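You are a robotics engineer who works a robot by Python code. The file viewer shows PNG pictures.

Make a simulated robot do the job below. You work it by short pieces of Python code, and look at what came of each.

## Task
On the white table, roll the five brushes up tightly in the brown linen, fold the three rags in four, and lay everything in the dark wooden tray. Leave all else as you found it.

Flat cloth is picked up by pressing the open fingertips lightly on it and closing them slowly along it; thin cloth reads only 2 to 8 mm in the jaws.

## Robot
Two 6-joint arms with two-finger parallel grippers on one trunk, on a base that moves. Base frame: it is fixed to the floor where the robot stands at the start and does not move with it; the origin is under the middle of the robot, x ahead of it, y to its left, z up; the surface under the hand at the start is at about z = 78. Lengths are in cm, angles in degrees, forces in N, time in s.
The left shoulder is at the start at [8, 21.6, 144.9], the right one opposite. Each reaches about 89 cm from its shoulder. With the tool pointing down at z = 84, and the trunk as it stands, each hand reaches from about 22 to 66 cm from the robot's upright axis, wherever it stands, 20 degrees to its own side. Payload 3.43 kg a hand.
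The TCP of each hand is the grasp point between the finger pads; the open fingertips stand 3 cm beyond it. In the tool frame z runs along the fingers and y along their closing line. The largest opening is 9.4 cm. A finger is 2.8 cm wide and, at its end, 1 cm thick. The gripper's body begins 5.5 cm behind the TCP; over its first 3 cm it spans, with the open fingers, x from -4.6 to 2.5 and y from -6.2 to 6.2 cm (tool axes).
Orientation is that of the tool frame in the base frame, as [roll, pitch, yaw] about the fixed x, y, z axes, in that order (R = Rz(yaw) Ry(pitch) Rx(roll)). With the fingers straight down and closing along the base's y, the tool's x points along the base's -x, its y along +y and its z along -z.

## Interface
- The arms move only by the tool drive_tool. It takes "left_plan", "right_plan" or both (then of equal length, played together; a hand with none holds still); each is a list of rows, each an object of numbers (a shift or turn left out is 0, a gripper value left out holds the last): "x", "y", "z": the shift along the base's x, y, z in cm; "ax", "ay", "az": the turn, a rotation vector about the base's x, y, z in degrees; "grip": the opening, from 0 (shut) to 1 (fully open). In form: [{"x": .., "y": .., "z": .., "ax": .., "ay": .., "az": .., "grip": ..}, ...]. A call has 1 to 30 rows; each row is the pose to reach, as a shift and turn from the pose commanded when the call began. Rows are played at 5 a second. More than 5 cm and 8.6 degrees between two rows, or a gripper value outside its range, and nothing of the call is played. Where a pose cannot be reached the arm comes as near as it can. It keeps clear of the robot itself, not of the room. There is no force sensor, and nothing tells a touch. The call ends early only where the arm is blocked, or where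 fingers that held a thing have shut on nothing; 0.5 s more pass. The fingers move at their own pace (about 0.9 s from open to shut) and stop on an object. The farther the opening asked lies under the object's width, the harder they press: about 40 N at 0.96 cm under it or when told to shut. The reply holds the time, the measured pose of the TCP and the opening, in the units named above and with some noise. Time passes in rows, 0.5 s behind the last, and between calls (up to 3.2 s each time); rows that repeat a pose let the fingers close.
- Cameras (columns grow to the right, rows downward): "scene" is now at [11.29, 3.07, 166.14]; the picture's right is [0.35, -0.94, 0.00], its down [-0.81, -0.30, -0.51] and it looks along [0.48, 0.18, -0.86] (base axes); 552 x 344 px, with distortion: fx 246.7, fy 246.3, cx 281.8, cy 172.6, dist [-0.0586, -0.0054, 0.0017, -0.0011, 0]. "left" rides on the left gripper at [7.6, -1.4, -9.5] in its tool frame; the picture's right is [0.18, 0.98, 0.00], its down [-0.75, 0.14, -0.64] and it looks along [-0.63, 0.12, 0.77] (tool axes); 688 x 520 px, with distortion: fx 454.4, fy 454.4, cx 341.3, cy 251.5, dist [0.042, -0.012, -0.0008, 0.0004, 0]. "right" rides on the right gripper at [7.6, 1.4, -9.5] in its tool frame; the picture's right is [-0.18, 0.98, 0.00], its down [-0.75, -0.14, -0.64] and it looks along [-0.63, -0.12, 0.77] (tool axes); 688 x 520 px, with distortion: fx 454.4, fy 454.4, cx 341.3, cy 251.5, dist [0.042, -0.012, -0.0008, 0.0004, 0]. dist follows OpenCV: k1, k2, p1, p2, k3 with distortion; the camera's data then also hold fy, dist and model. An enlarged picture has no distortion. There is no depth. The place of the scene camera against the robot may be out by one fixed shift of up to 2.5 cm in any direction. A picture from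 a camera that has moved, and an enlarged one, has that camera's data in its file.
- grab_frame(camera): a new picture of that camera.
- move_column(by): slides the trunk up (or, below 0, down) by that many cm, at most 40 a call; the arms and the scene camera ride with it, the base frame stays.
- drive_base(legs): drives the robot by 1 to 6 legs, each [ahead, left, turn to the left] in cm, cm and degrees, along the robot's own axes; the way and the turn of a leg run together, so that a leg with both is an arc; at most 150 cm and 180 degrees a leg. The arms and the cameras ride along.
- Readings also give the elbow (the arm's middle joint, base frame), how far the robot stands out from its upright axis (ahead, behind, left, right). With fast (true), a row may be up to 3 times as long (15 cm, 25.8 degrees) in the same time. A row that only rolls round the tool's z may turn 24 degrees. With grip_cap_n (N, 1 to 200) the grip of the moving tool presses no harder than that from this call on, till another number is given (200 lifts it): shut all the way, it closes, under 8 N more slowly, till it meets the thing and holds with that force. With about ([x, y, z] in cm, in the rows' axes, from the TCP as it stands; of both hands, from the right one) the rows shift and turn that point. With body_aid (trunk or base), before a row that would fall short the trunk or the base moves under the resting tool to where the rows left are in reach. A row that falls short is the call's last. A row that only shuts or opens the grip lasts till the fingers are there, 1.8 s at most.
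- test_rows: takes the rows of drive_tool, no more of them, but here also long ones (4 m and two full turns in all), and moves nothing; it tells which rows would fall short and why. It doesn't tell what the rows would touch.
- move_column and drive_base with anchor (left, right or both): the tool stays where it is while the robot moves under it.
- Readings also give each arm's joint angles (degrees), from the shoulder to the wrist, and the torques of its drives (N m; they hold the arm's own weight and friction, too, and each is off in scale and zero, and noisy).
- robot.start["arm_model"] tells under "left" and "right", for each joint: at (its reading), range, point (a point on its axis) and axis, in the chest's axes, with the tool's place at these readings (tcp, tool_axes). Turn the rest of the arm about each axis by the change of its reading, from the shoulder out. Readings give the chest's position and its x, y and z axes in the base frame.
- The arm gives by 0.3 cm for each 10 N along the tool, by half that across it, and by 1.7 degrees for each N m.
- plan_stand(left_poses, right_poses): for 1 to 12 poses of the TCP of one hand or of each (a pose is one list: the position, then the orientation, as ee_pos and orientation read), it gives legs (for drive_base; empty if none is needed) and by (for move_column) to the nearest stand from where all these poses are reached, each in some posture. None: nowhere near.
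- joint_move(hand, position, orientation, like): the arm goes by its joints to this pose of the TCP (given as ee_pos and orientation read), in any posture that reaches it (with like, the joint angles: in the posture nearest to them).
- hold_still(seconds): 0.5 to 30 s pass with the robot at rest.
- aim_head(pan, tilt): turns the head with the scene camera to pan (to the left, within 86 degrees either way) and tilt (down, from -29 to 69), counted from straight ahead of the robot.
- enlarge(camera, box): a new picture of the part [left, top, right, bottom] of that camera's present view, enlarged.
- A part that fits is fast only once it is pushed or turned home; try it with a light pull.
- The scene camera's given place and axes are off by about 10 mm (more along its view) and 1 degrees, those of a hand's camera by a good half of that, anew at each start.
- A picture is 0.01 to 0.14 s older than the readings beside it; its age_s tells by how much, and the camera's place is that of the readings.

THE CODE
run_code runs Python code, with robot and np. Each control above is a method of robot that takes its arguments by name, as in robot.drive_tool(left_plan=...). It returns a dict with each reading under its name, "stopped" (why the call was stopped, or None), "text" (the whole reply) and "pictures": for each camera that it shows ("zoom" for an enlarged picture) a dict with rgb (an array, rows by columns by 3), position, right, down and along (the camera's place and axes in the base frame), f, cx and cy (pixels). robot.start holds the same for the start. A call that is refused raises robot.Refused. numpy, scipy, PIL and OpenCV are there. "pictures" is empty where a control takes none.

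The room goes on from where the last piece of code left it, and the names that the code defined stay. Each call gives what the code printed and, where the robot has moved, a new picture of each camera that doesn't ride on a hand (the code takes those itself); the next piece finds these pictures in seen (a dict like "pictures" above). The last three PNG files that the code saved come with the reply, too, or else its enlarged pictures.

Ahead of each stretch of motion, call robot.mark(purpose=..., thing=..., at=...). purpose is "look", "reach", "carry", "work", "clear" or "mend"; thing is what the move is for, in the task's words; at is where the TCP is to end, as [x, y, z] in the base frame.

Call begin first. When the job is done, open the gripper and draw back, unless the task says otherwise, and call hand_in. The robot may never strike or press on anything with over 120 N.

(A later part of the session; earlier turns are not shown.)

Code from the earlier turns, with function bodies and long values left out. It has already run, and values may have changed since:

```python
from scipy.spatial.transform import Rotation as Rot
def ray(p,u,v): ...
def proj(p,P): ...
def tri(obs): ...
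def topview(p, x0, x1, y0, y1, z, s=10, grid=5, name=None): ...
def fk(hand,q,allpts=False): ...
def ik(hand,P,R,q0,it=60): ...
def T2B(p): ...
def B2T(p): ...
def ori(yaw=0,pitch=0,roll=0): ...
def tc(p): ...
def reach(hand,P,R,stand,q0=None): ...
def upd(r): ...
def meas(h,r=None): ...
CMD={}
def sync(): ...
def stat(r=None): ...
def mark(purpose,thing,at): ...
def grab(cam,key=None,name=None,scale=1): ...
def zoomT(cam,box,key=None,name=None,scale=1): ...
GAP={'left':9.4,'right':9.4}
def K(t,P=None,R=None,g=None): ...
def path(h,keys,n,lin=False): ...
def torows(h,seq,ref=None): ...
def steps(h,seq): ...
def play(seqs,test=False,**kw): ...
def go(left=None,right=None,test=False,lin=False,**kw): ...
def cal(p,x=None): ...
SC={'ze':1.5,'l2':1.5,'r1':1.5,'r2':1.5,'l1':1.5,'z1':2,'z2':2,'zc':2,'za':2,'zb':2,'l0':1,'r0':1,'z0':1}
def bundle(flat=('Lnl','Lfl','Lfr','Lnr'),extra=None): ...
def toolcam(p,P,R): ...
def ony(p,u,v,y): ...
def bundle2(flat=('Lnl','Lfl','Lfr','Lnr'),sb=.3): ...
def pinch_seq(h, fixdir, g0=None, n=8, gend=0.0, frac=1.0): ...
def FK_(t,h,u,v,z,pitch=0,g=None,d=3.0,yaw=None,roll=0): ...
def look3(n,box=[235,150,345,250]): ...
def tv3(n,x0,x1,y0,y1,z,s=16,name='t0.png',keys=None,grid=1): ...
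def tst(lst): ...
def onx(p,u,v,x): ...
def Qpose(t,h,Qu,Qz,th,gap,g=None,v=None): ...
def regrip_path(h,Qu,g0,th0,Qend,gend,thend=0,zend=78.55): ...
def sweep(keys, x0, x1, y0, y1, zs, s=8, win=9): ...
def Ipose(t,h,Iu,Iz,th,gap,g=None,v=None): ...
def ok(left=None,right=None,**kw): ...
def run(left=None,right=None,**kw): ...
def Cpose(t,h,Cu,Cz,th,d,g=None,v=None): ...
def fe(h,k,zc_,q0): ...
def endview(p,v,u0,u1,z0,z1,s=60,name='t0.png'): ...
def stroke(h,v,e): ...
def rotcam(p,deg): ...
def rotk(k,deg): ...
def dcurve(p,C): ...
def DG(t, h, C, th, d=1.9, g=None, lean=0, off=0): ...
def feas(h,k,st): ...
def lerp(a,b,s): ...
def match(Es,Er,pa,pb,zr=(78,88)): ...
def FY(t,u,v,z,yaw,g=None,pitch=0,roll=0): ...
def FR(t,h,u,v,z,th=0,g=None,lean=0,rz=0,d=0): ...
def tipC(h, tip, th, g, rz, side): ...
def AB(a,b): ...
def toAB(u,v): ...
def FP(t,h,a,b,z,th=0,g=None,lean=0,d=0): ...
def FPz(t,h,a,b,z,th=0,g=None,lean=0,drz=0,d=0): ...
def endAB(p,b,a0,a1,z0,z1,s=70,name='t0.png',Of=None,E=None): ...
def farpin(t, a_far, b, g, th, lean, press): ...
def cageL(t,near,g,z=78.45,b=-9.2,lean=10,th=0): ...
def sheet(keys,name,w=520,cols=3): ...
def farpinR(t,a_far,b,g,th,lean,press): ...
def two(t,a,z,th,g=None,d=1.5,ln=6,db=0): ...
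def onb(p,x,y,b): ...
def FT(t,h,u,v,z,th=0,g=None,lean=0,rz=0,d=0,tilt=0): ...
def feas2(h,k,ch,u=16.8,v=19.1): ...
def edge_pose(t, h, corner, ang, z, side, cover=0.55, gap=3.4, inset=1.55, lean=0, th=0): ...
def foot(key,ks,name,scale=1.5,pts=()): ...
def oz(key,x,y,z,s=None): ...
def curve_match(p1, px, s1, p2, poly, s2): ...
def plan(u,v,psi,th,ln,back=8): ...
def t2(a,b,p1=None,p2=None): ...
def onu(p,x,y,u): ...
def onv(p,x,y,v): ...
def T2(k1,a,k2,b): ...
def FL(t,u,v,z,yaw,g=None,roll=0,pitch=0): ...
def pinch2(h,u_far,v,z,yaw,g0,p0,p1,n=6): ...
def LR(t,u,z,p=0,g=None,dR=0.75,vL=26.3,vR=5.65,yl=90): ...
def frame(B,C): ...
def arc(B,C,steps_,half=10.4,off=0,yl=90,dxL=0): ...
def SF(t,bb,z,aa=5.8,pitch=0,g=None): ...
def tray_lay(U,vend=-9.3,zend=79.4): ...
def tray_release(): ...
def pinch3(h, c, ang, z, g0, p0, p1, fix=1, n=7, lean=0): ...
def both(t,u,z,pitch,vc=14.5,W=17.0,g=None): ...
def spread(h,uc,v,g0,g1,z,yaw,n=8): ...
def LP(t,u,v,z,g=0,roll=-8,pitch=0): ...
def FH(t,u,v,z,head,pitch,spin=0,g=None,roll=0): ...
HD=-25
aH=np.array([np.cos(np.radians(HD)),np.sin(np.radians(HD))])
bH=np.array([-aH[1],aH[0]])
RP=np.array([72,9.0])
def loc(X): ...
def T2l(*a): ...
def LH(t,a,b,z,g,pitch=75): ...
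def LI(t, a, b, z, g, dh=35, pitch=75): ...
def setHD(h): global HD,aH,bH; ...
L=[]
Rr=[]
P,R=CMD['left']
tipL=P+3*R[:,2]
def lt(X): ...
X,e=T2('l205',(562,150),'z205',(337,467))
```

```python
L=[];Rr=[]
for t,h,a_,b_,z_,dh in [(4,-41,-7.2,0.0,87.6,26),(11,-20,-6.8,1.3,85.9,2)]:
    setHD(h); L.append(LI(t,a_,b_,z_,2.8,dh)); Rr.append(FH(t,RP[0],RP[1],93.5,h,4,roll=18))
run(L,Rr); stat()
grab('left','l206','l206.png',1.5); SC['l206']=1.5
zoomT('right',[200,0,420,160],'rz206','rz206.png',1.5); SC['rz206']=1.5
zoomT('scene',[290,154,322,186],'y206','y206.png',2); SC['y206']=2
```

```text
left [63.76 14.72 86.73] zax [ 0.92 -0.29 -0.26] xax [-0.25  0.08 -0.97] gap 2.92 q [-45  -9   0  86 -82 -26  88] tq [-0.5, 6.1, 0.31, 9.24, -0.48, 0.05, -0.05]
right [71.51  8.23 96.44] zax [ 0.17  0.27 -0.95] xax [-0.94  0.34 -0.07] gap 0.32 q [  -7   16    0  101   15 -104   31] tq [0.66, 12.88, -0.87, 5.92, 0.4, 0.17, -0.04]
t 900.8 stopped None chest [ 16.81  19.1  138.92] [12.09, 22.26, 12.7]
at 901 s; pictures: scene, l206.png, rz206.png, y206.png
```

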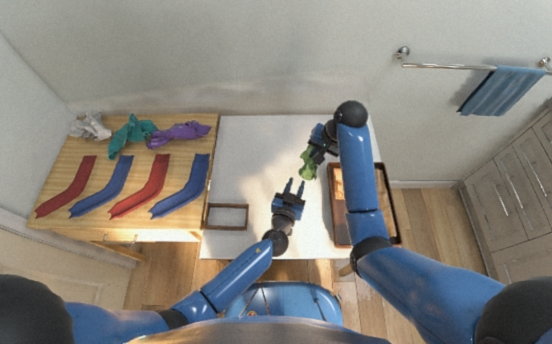

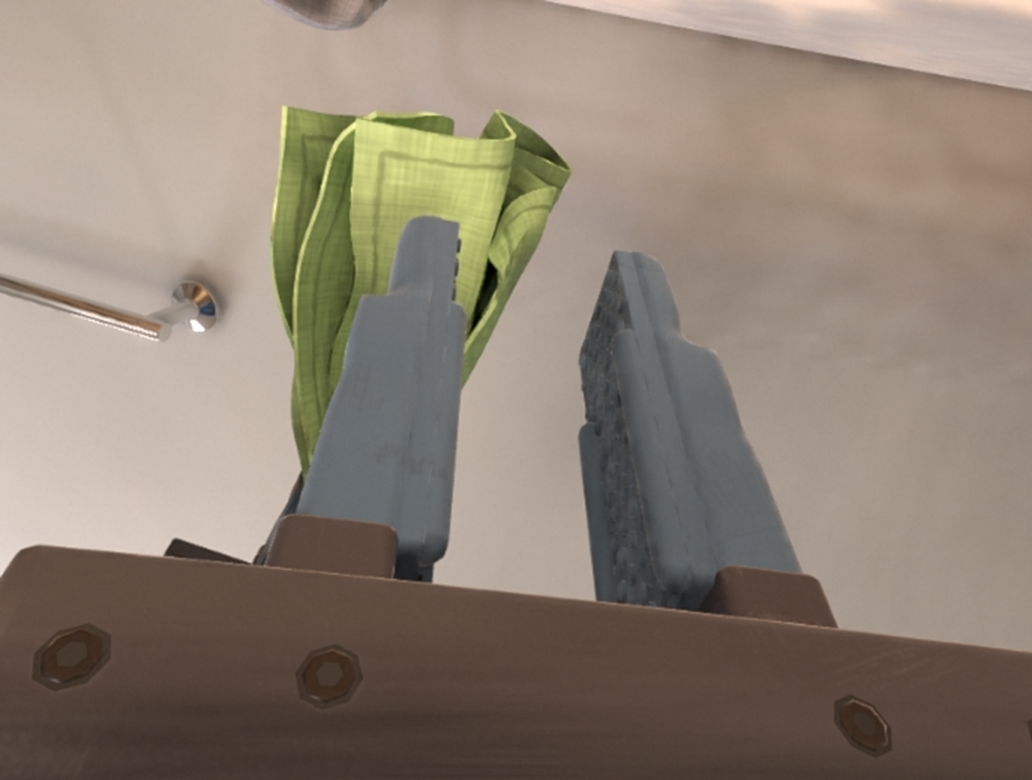

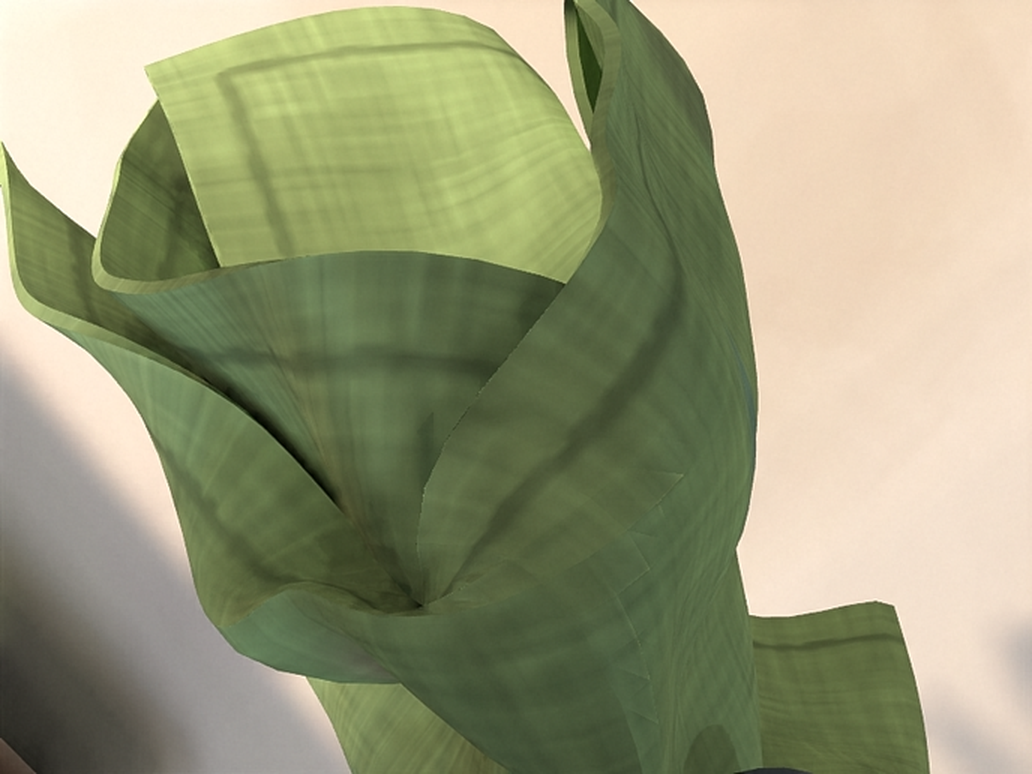

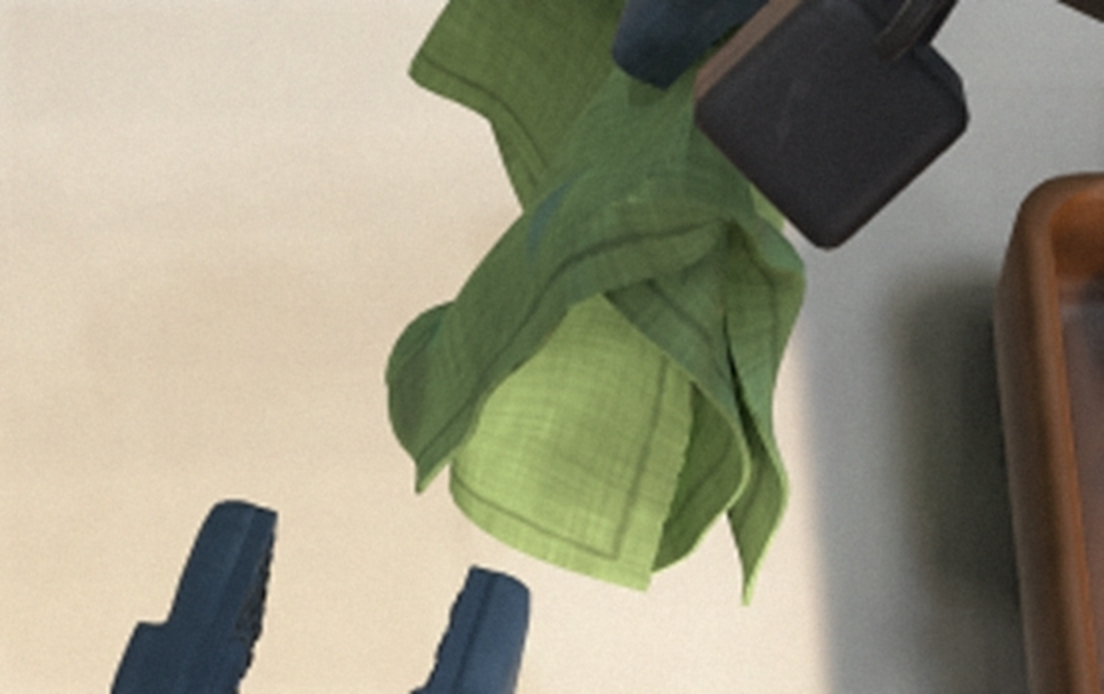

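```python
zoomT('left',[270,60,400,240],'lz206','lz206.png',1.5); SC['lz206']=1.5
print('P1',T2l('l206',(492,268),'y206',(418,492)),T2l('rz206',(570,0),'y206',(418,492)))
print('B',T2l('l206',(357,121),'y206',(648,590)),T2l('rz206',(146,67),'y206',(648,590)))
print('C',T2l('l206',(284,107),'y206',(746,604)))
bot=[(648,590),(580,575),(520,555),(470,525),(452,490),(452,460)]
for px in [(400,126),(450,136),(490,140),(513,137)]:
    X,e,qq=curve_match(cal('l206'),px,1.5,cal('y206'),bot,2); print('bot',px,loc(X),e,qq.round())
out=[(418,492),(405,450),(390,410),(387,370),(400,335),(430,310)]
for px in [(500,220),(520,195),(557,187)]:
    X,e,qq=curve_match(cal('l206'),px,1.5,cal('y206'),out,2); print('out',px,loc(X),e,qq.round())
```

```text
P1 (array([-5.03,  2.31, 86.11]), [0.19, 0.19]) (array([-3.62,  2.86, 83.48]), [0.07, 0.07])
B (array([-4.18, -1.21, 83.61]), [0.0, 0.0]) (array([-3.91, -1.18, 83.09]), [0.01, 0.01])
C (array([-3.91, -2.75, 83.65]), [0.01, 0.01])
bot (400, 126) [-4.23 -0.3  83.54] 0.0 [592. 578.]
bot (450, 136) [-4.24  0.79 83.55] 0.01 [526. 557.]
bot (490, 140) [-4.01  1.68 83.5 ] 0.0 [478. 530.]
bot (513, 137) [-3.47  2.24 83.4 ] 0.0 [454. 494.]
out (500, 220) [-4.51  2.39 85.12] 0.22 [418. 492.]
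out (520, 195) [-4.22  2.62 84.53] 0.06 [418. 492.]
out (557, 187) [-2.79  3.63 84.43] 0.0 [389. 403.]
at 901 s; pictures: lz206.png
```

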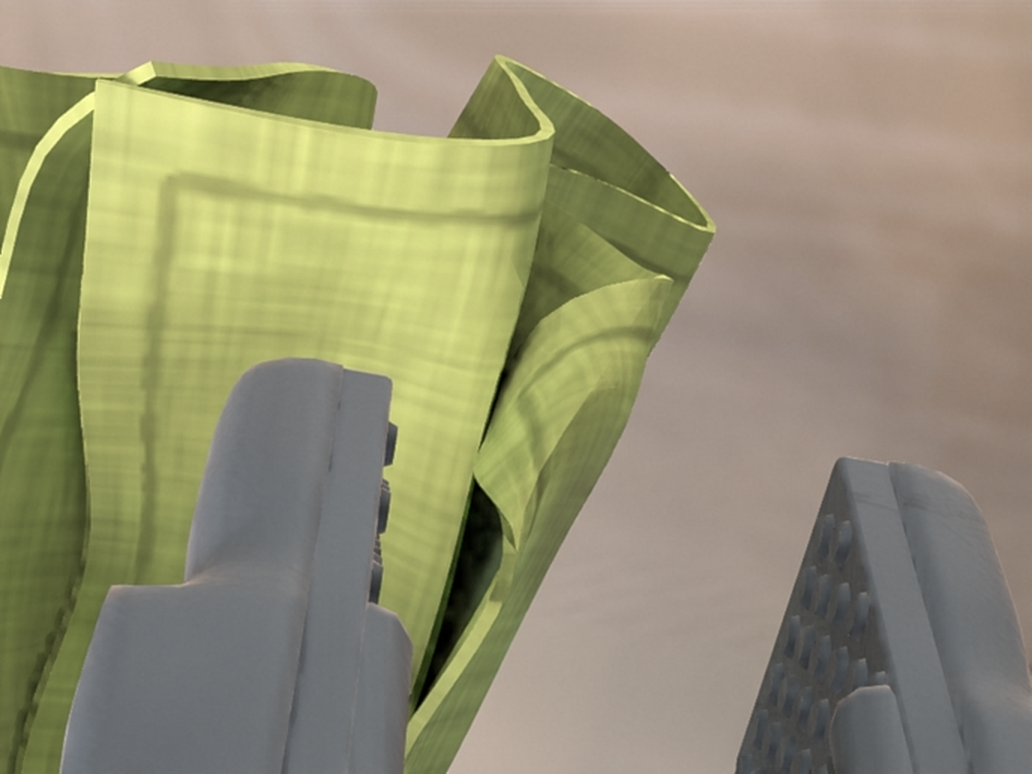

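```python
L=[LI(4,-4.1,1.6,85.8,2.9,2),LI(7,-3.8,2.7,85.8,2.9,2),LI(10,-3.1,3.5,85.8,2.9,2),LI(13,-2.0,3.7,85.8,2.9,2)]
run(L,None); stat()
zoomT('left',[270,60,450,260],'lz207','lz207.png',1.5); SC['lz207']=1.5
zoomT('right',[230,0,490,180],'rz207','rz207.png',1.5); SC['rz207']=1.5
zoomT('scene',[286,150,322,186],'y207','y207.png',2); SC['y207']=2
```

```text
left [69.09 15.39 86.65] zax [ 0.92 -0.29 -0.26] xax [-0.25  0.08 -0.97] gap 2.92 q [-37  -3   0  80 -81 -19  86] tq [-0.87, 7.85, 0.29, 9.43, -0.37, 0.02, 0.07]
right [71.48  8.23 96.44] zax [ 0.17  0.27 -0.95] xax [-0.94  0.34 -0.07] gap 0.32 q [  -7   16    0  101   15 -104   32] tq [0.36, 12.55, -0.87, 6.08, 0.32, 0.23, -0.01]
t 904.2 stopped None chest [ 16.79  19.11 138.92] [12.09, 22.26, 12.7]
at 904 s; pictures: scene, lz207.png, rz207.png, y207.png
```

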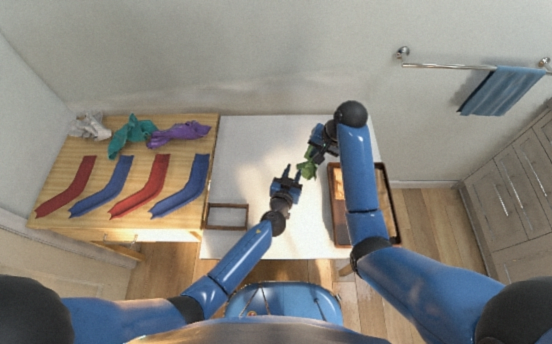

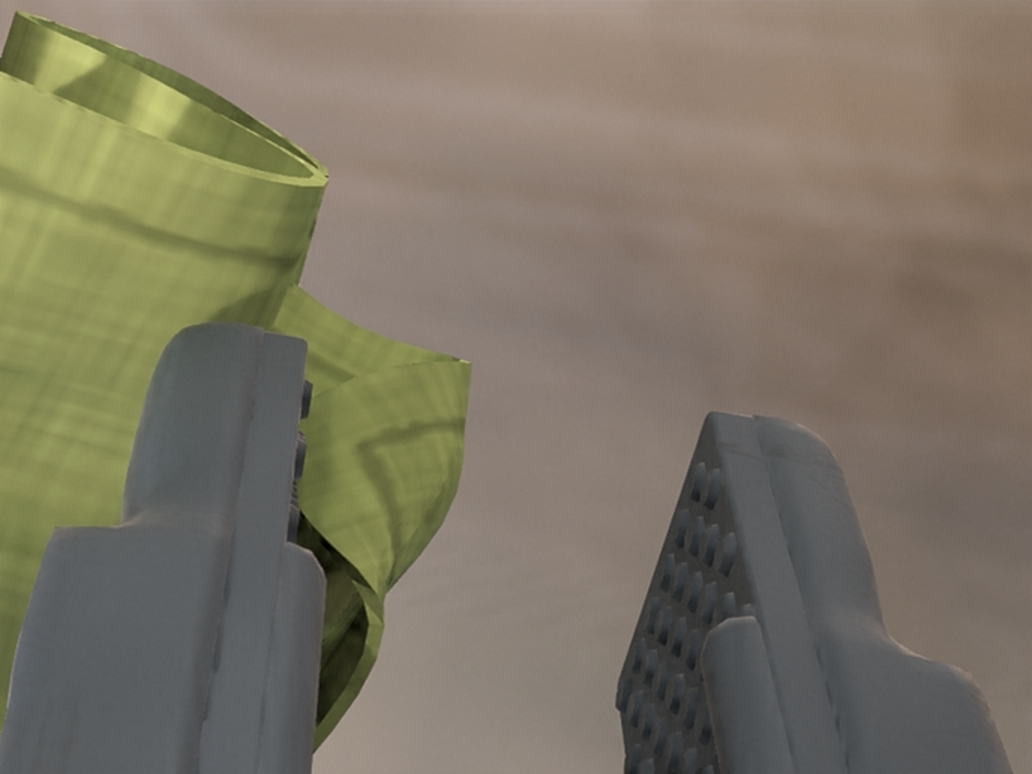

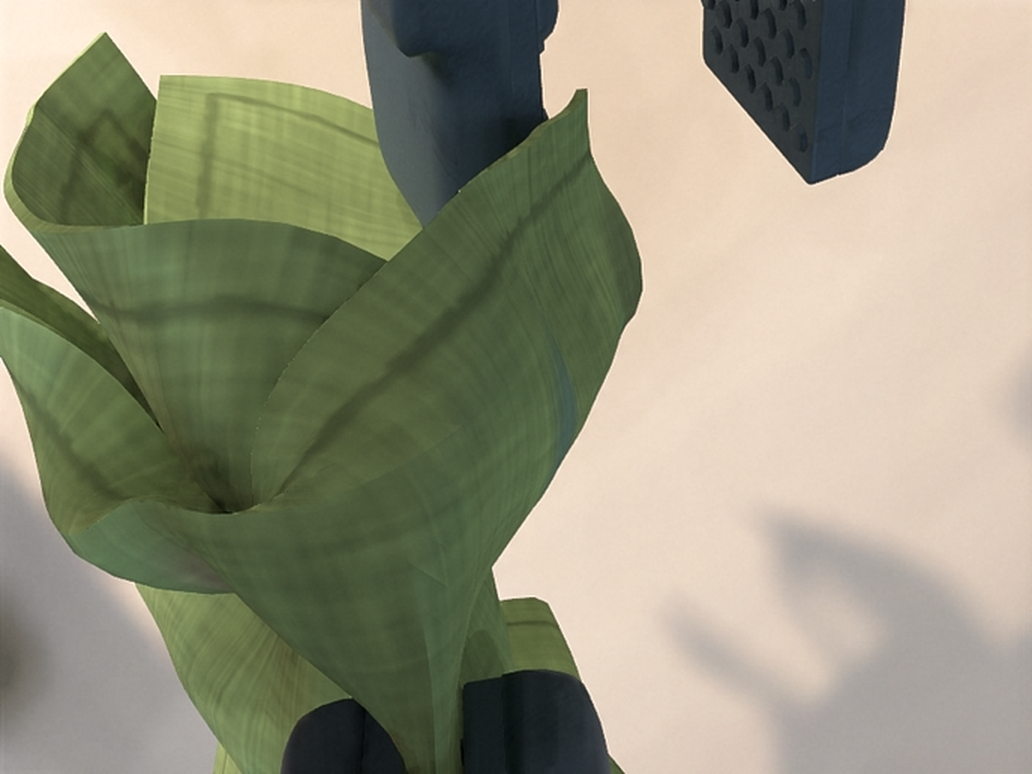

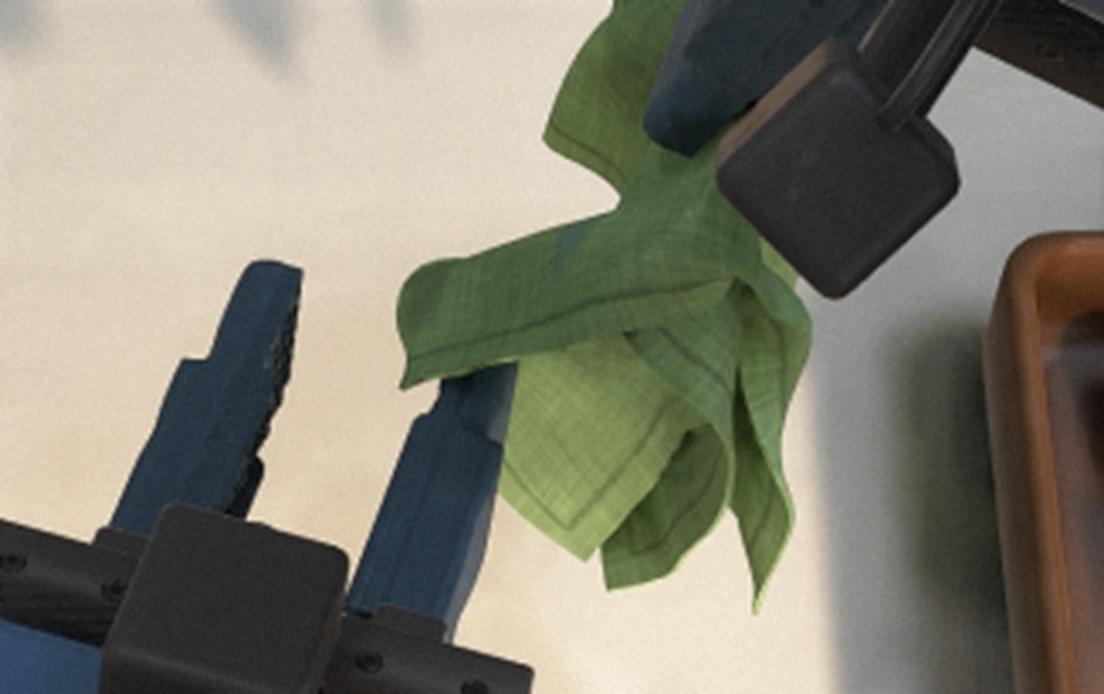

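```python
P,R=CMD['left']; tipL=P+3*R[:,2]
X,e=T2('lz207',(383,600),'y207',(403,388)); print('P1',loc(X),lt(X),e)
X,e=T2('lz207',(383,600),'rz207',(583,90)); print('P1',loc(X),lt(X),e)
X,e=T2('lz207',(468,362),'rz207',(637,305)); print('P2',loc(X),lt(X),e)
X,e=T2('lz207',(468,362),'y207',(400,300)); print('P2',loc(X),lt(X),e)
X,e=T2('lz207',(327,180),'y207',(543,137)); print('far',loc(X),lt(X),e)
```

```text
P1 [-3.13  4.38 86.27] [-1.19 -0.73 -0.17] [0.02, 0.02]
P1 [-3.11  4.4  86.29] [-1.18 -0.71 -0.19] [0.04, 0.04]
P2 [-0.14  5.19 85.14] [ 2.02 -0.03  0.14] [0.1, 0.1]
P2 [-0.68  5.11 85.  ] [ 1.53 -0.09  0.42] [0.11, 0.11]
far [ 3.92  3.89 84.41] [ 6.08 -1.47 -0.19] [0.02, 0.02]
at 904 s; pictures: none, as the robot has not moved
```

```python
R2=R@Rot.from_euler('z',40,degrees=True).as_matrix()
tip2=tipL+R[:,2]*0.9+R[:,1]*(-1.0)+R[:,0]*(-0.4)
Rm=R@Rot.from_euler('z',24,degrees=True).as_matrix()
tipm=tipL+R[:,2]*0.0+R[:,1]*(-0.6)+R[:,0]*(-0.1)
L=[K(4,tipm-3*Rm[:,2],Rm,2.9),K(8,tip2-3*R2[:,2],R2,2.9)]
print(feas2('left',L[-1],138.9))
run(L,None); stat()
zoomT('left',[250,60,450,280],'lz208','lz208.png',1.5); SC['lz208']=1.5
zoomT('right',[230,0,490,180],'rz208','rz208.png',1.5); SC['rz208']=1.5
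zoomT('scene',[286,150,322,186],'y208','y208.png',2); SC['y208']=2
```

```text
(array([-38,  -1,   0,  79, -81, -19,  46]), np.float64(0.0))
left [69.68 14.12 86.77] zax [ 0.92 -0.3  -0.25] xax [ 0.01  0.67 -0.74] gap 2.92 q [-38  -1   0  78 -82 -20  47] tq [0.0, 8.27, 0.26, 9.29, -0.34, 0.15, -0.04]
right [71.49  8.23 96.44] zax [ 0.17  0.27 -0.95] xax [-0.94  0.34 -0.07] gap 0.32 q [  -7   16    0  101   15 -104   32] tq [0.36, 12.52, -0.92, 6.17, 0.33, 0.25, -0.02]
t 906.3 stopped None chest [ 16.8   19.1  138.92] [12.09, 22.26, 12.7]
at 907 s; pictures: scene, lz208.png, rz208.png, y208.png
```

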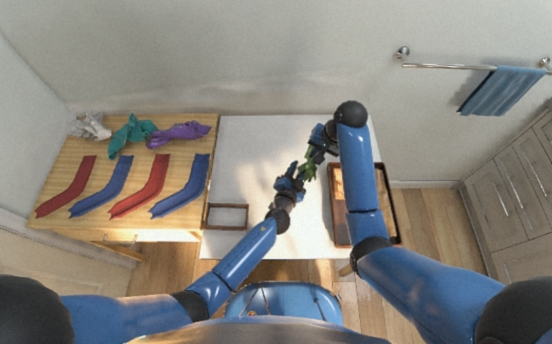

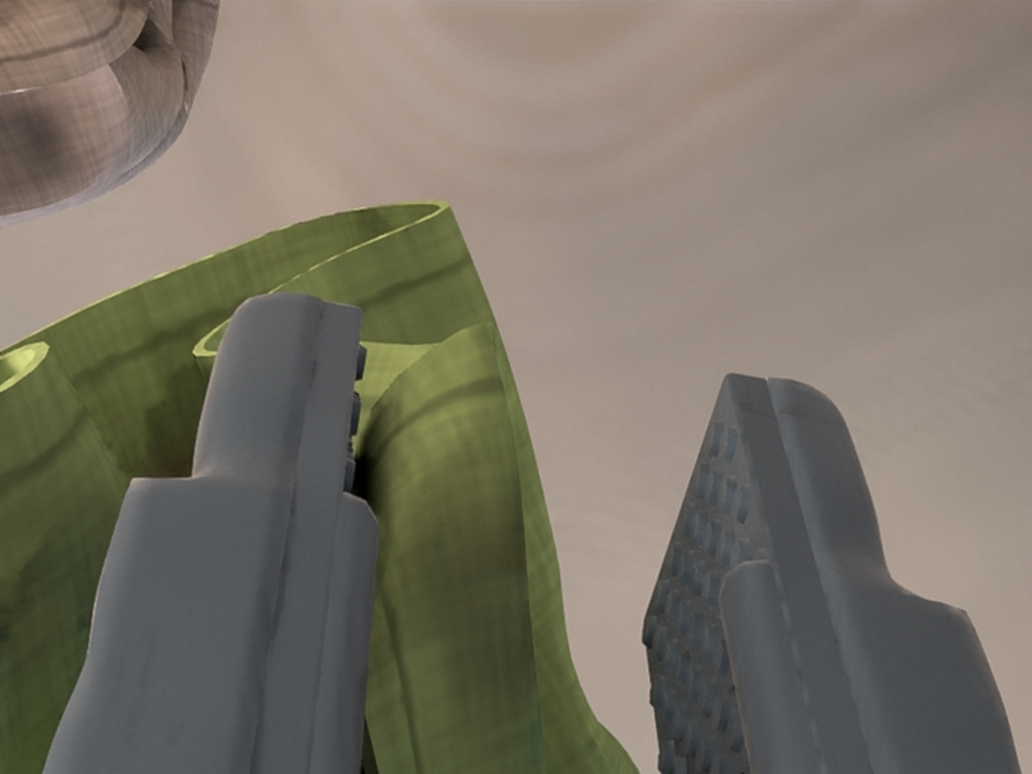

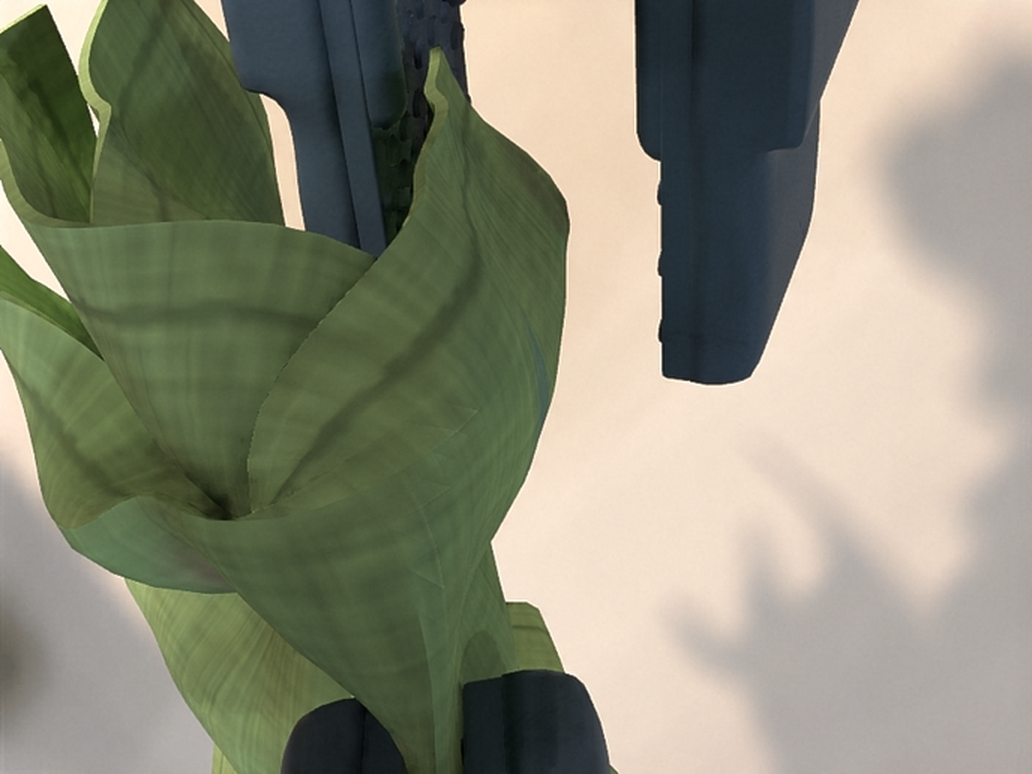

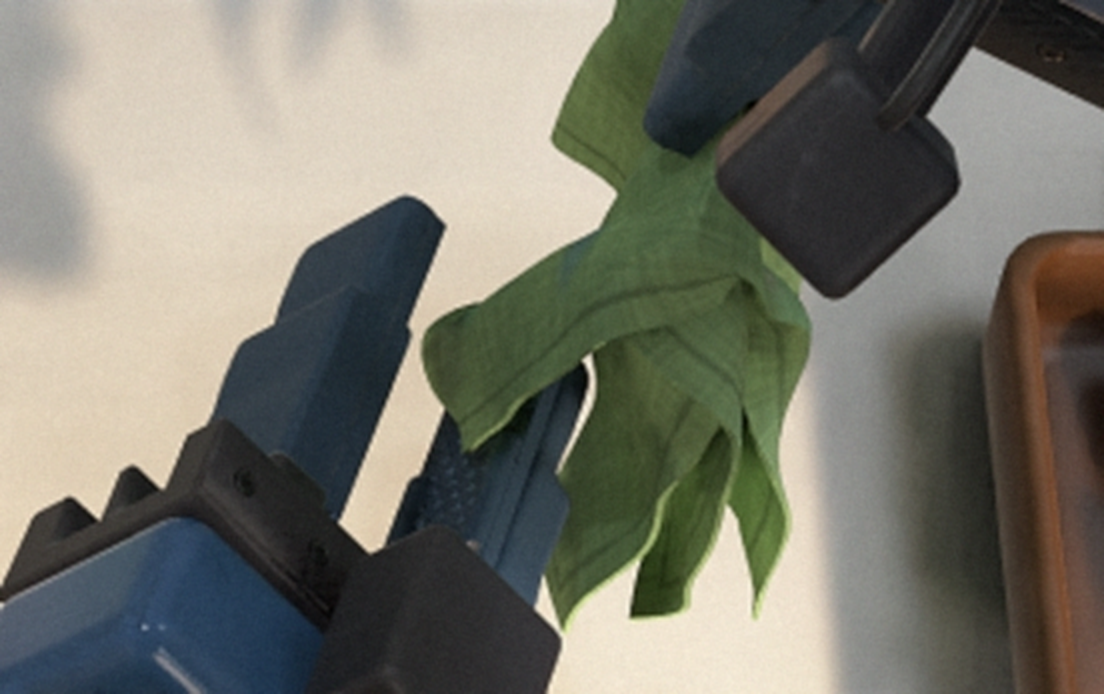

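```python
P,R=CMD['left']; tipL=P+3*R[:,2]
X,e=T2('rz208',(437,50),'y208',(467,450)); print('P1',loc(X),lt(X),e)
X,e=T2('lz208',(492,325),'y208',(425,345)); print('P2',loc(X),lt(X),e)
X,e=T2('lz208',(492,325),'rz208',(567,220)); print('P2',loc(X),lt(X),e)
def onpad(key,x,y,yy):
    c,w=ray(cal(key),x/SC[key],y/SC[key]); n=R[:,1]; s=((tipL+n*yy-c)@n)/(w@n); return c+w*s
print('P1 on pad (scene)',lt(onpad('y208',467,450,-1.3)),'(right)',lt(onpad('rz208',437,50,-1.3)))
print('grip',lt([RP[0],RP[1],93.5]))
```

```text
P1 [-3.83  2.97 86.08] [-2.76 -1.25 -0.25] [0.0, 0.0]
P2 [-1.27  4.56 84.72] [ 0.11 -0.5   1.2 ] [0.03, 0.03]
P2 [-1.24  4.62 84.74] [ 0.14 -0.44  1.22] [0.03, 0.03]
P1 on pad (scene) [-2.67 -1.3  -0.16] (right) [-2.68 -1.3  -0.12]
grip [-1.09  1.6  -8.47]
at 907 s; pictures: none, as the robot has not moved
```

```python
seq=[]; gs=np.linspace(2.9,0,7)
for i in range(1,9):
    gm=max(gs[min(i-1,6)],0.25)
    seq.append((P-R[:,1]*(2.9-gm)/2*0.8-R[:,0]*0.2*min(i,4)/4+np.array([0,0,1e-3*i]),R,gs[min(i,6)]))
play({'left':seq},grip_cap_n=1.5); stat()
P1_,R=CMD['left']; dpull=R[:,0]*0.93-R[:,2]*0.3-R[:,1]*0.2; dpull/=np.linalg.norm(dpull)
run([K(8,P1_+dpull*3.0,R,0)],None,lin=True); stat()
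zoomT('left',[250,60,450,280],'lz209','lz209.png',1.5); SC['lz209']=1.5
zoomT('right',[230,0,490,180],'rz209','rz209.png',1.5); SC['rz209']=1.5
zoomT('scene',[286,150,322,186],'y209','y209.png',2); SC['y209']=2
```

```text
left [69.3  13.32 86.35] zax [ 0.92 -0.3  -0.25] xax [ 0.01  0.67 -0.74] gap 0.65 q [-40  -1   0  77 -84 -21  50] tq [-0.43, 9.03, 0.32, 8.84, -0.45, 0.01, 0.06]
right [71.49  8.23 96.43] zax [ 0.17  0.27 -0.95] xax [-0.94  0.34 -0.07] gap 0.32 q [  -7   16    0  101   15 -104   32] tq [0.38, 12.51, -0.8, 6.18, 0.3, 0.24, 0.0]
t 908.7 stopped None chest [ 16.79  19.11 138.92] [12.09, 22.26, 12.7]
left [68.31 14.96 84.18] zax [ 0.92 -0.3  -0.26] xax [ 0.01  0.67 -0.74] gap 0.68 q [-38  -2   0  75 -94 -20  60] tq [0.14, 4.73, 0.49, 5.87, -0.06, -0.34, 0.06]
right [71.46  8.25 96.35] zax [ 0.17  0.27 -0.95] xax [-0.94  0.34 -0.07] gap 0.32 q [  -7   16    0  101   15 -104   32] tq [1.15, 13.7, -0.8, 6.98, 0.12, 0.46, -0.01]
t 910.9 stopped None chest [ 16.79  19.07 138.93] [12.09, 22.26, 12.7]
at 911 s; pictures: scene, lz209.png, rz209.png, y209.png
```

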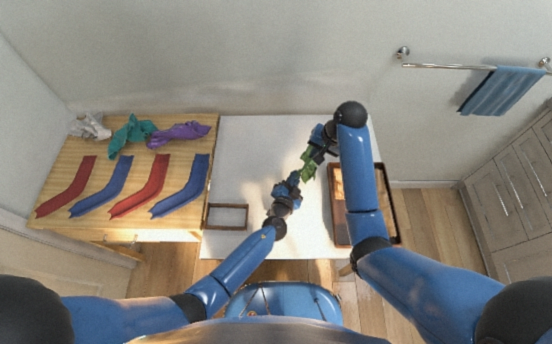

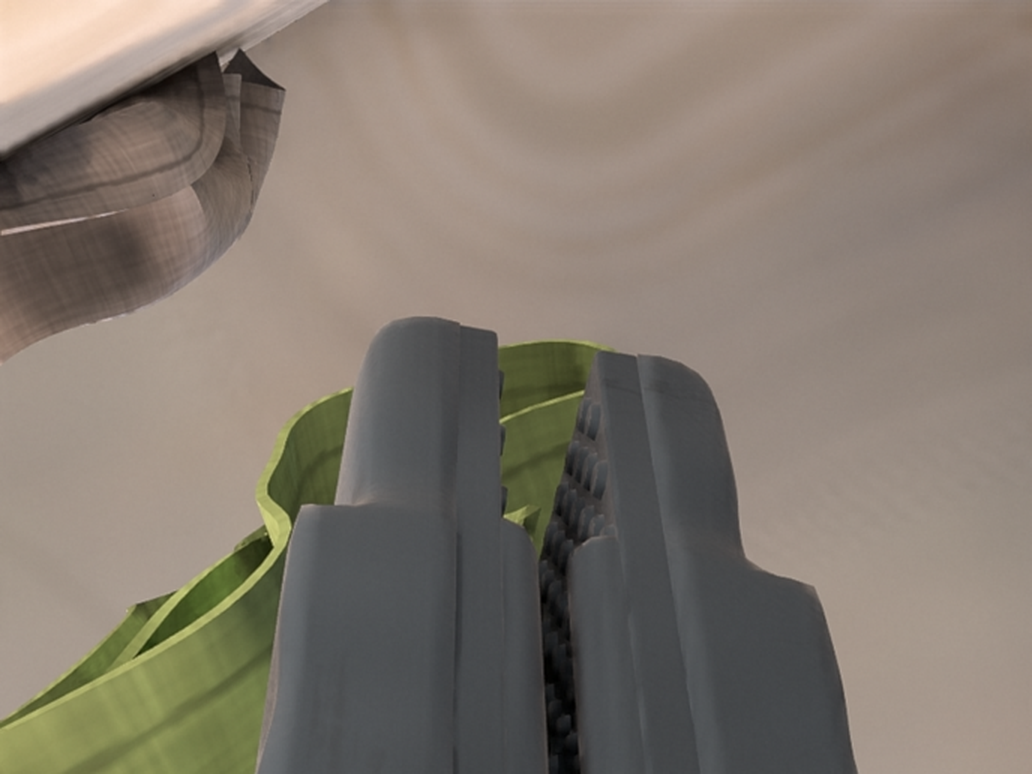

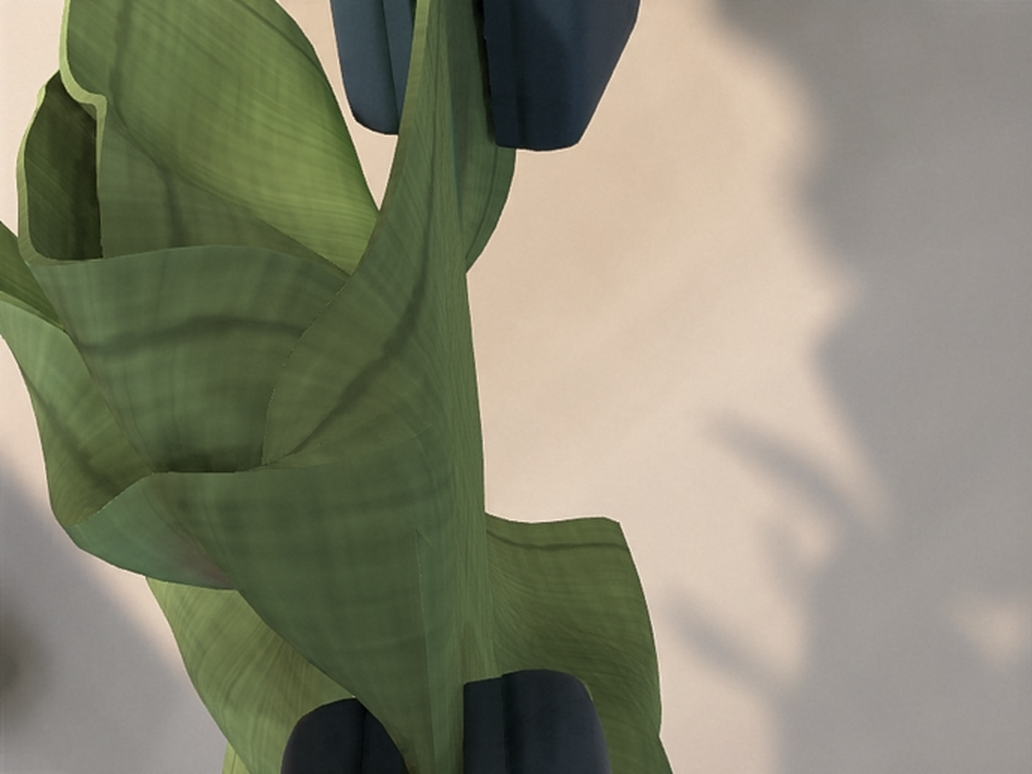

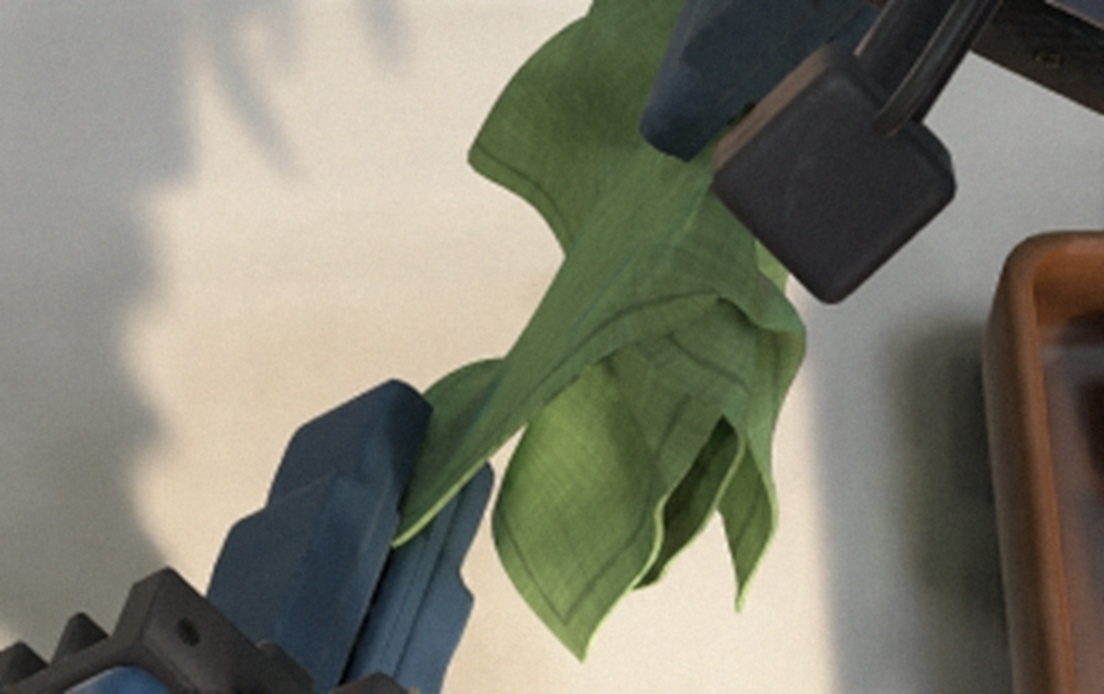

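```python
run([K(5,P1_+dpull*4.4,R,0)],None,lin=True); stat()
zoomT('left',[250,60,450,330],'lz210','lz210.png',1.5); SC['lz210']=1.5
zoomT('right',[230,0,490,180],'rz210','rz210.png',1.5); SC['rz210']=1.5
zoomT('scene',[286,154,322,190],'y210','y210.png',2); SC['y210']=2
```

```text
!! clock: 912.7
left_ee_pos: [63.72, 29.43, 83.53]
left_orientation: [116.0, 46.4, 104.6]
left_finger_gap: 0.0
left_joint angles: [-38.5, -1.4, 0.0, 74.5, -85.2, -20.1, 51.0]
left_joint torques: [-0.05, 3.72, 0.34, 4.46, 0.21, 0.0, 0.52]
left_elbow: [17.9, 43.9, 102.6]
right_ee_pos: [68.04, 23.58, 96.44]
right_orientation: [161.9, 4.0, 172.4]
right_finger_gap: 0.32
right_joint angles: [-6.8, 15.8, 0.0, 100.7, 14.8, -104.1, 31.5]
right_joint torques: [0.41, 12.51, -0.83, 5.93, 0.29, 0.25, -0.02]
right_elbow: [37.4, 7.5, 105.0]
left joints allow a turn about the tool's z of: [230.0, -110.0]
trunk travel left (down, up): [-72.1, 11.9]
robot x, y, heading: [12.09, 22.29, 12.7]
stands out: [58.0, 41.0, 38.0, 34.0]
chest position: [12.32, 22.33, 138.89]
chest axes: [[0.976, 0.218, -0.0006], [-0.218, 0.976, 0.0], [0.0006, 0.0001, 1.0]]
head pan, tilt: [-0.1, 60.0]
stopped in row 5 (left hand): the held thing left the tool; the commanded pose is now the measured one
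EXC stopped
left [68.58 14.94 83.53] zax [ 0.91 -0.28 -0.3 ] xax [-0.03  0.69 -0.72] gap 0.0 q [-38  -1   0  74 -85 -20  51] tq [-0.05, 3.72, 0.34, 4.46, 0.21, 0.0, 0.52]
right [71.53  8.29 96.44] zax [ 0.17  0.27 -0.95] xax [-0.94  0.34 -0.07] gap 0.32 q [  -7   16    0  101   15 -104   32] tq [0.41, 12.51, -0.83, 5.93, 0.29, 0.25, -0.02]
t 912.7 stopped stopped in row 5 (left hand): the held thing left the tool; the commanded pose is now the measured one chest [ 16.86  19.13 138.89] [12.09, 22.29, 12.7]
left [68.58 14.94 83.53] zax [ 0.91 -0.28 -0.3 ] xax [-0.03  0.69 -0.72] gap 0.0 q [-38  -1   0  74 -85 -20  51] tq [-0.05, 3.72, 0.34, 4.46, 0.21, 0.0, 0.52]
right [71.53  8.29 96.44] zax [ 0.17  0.27 -0.95] xax [-0.94  0.34 -0.07] gap 0.32 q [  -7   16    0  101   15 -104   32] tq [0.41, 12.51, -0.83, 5.93, 0.29, 0.25, -0.02]
t 912.7 stopped stopped in row 5 (left hand): the held thing left the tool; the commanded pose is now the measured one chest [ 16.86  19.13 138.89] [12.09, 22.29, 12.7]
at 913 s; pictures: scene, lz210.png, rz210.png, y210.png
```

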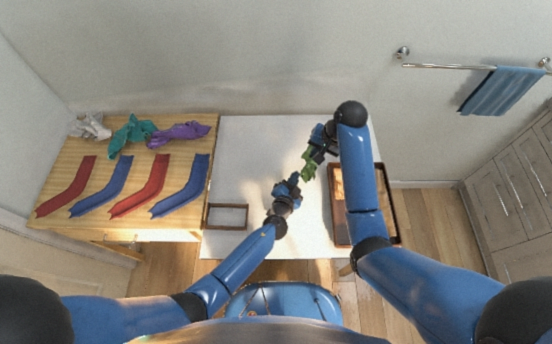

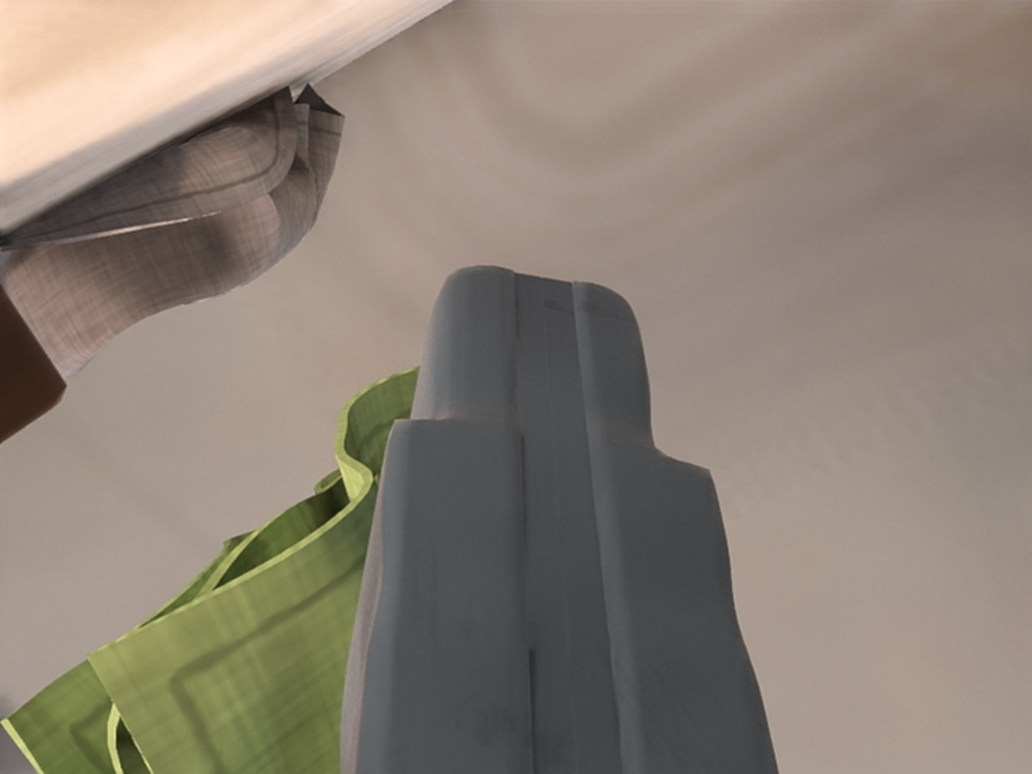

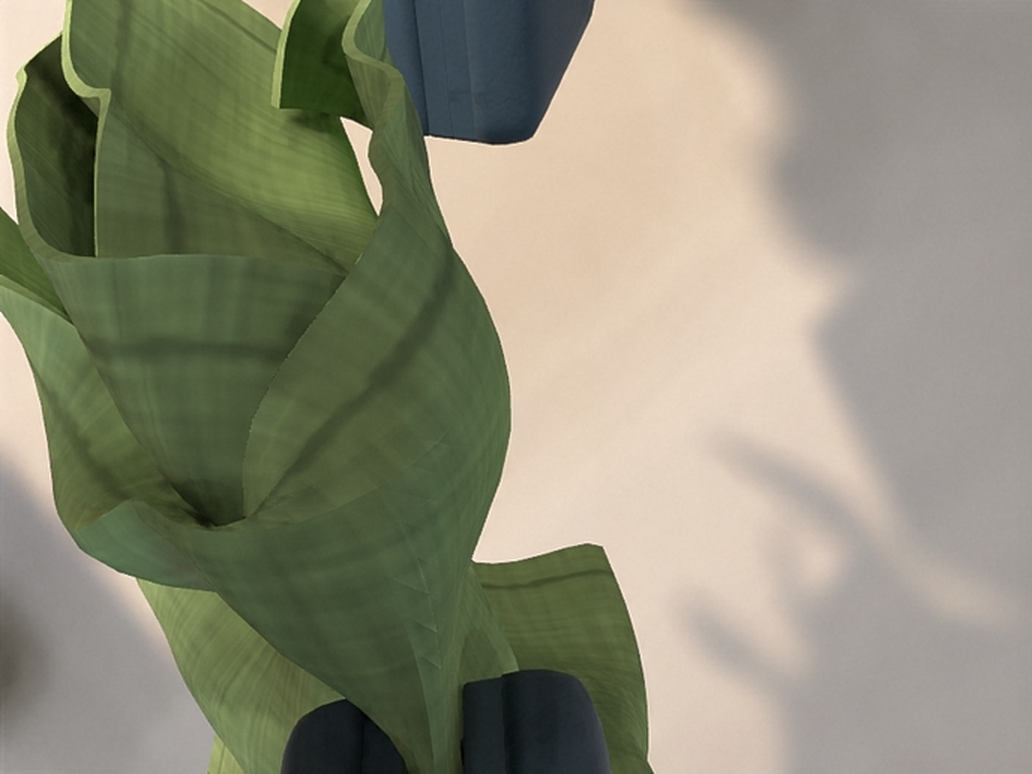

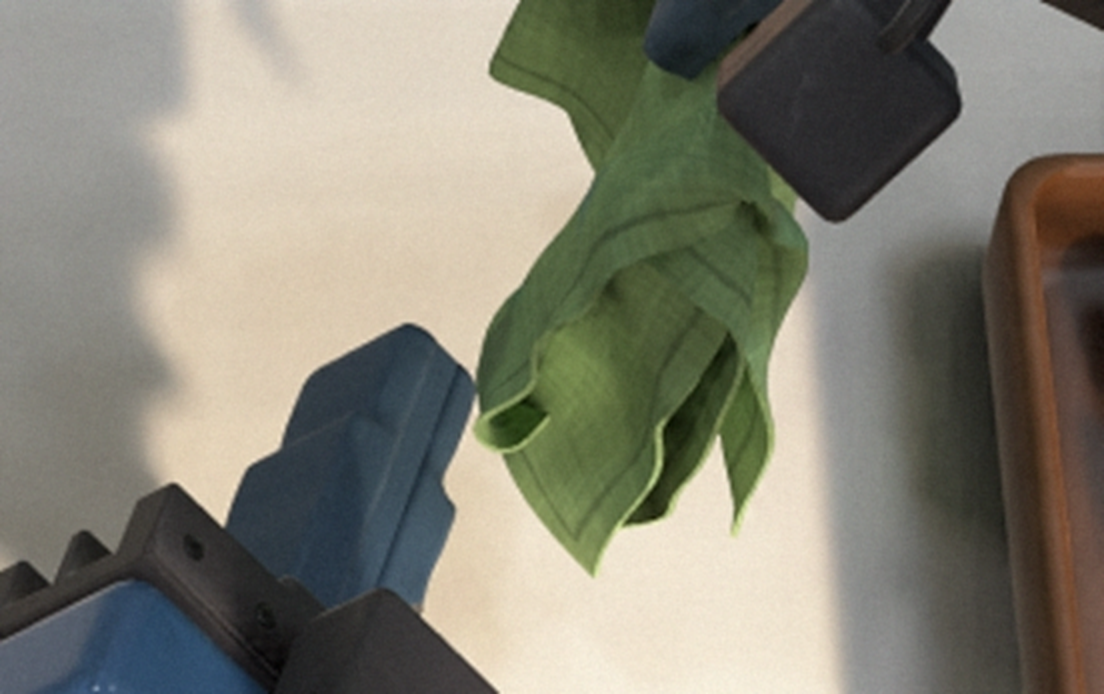

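```python
GAP['left']=0.0
Rk=R2
tipb=tip2-Rk[:,2]*4.6-Rk[:,0]*1.2-Rk[:,1]*0.5
Pn,Rn=CMD['left']
L=[K(4,Pn-Rk[:,2]*3.2-Rk[:,0]*0.5,Rk,1.2),K(10,tipb-3*Rk[:,2],Rk,2.9)]
run(L,None,grip_cap_n=200); stat()
zoomT('left',[250,60,450,280],'lz211','lz211.png',1.5); SC['lz211']=1.5
zoomT('right',[230,0,490,180],'rz211','rz211.png',1.5); SC['rz211']=1.5
zoomT('scene',[286,150,322,186],'y211','y211.png',2); SC['y211']=2
```

```text
left [65.12 14.54 88.95] zax [ 0.92 -0.31 -0.23] xax [ 0.03  0.66 -0.75] gap 2.86 q [-43  -8   0  89 -80 -24  45] tq [-0.29, 6.7, 0.28, 9.5, -0.38, 0.33, -0.03]
right [71.5   8.22 96.4 ] zax [ 0.17  0.27 -0.95] xax [-0.94  0.34 -0.07] gap 0.32 q [  -7   16    0  101   15 -104   31] tq [0.4, 12.48, -0.87, 6.15, 0.31, 0.24, -0.01]
t 915.7 stopped None chest [ 16.79  19.1  138.92] [12.09, 22.26, 12.7]
at 916 s; pictures: scene, lz211.png, rz211.png, y211.png
```

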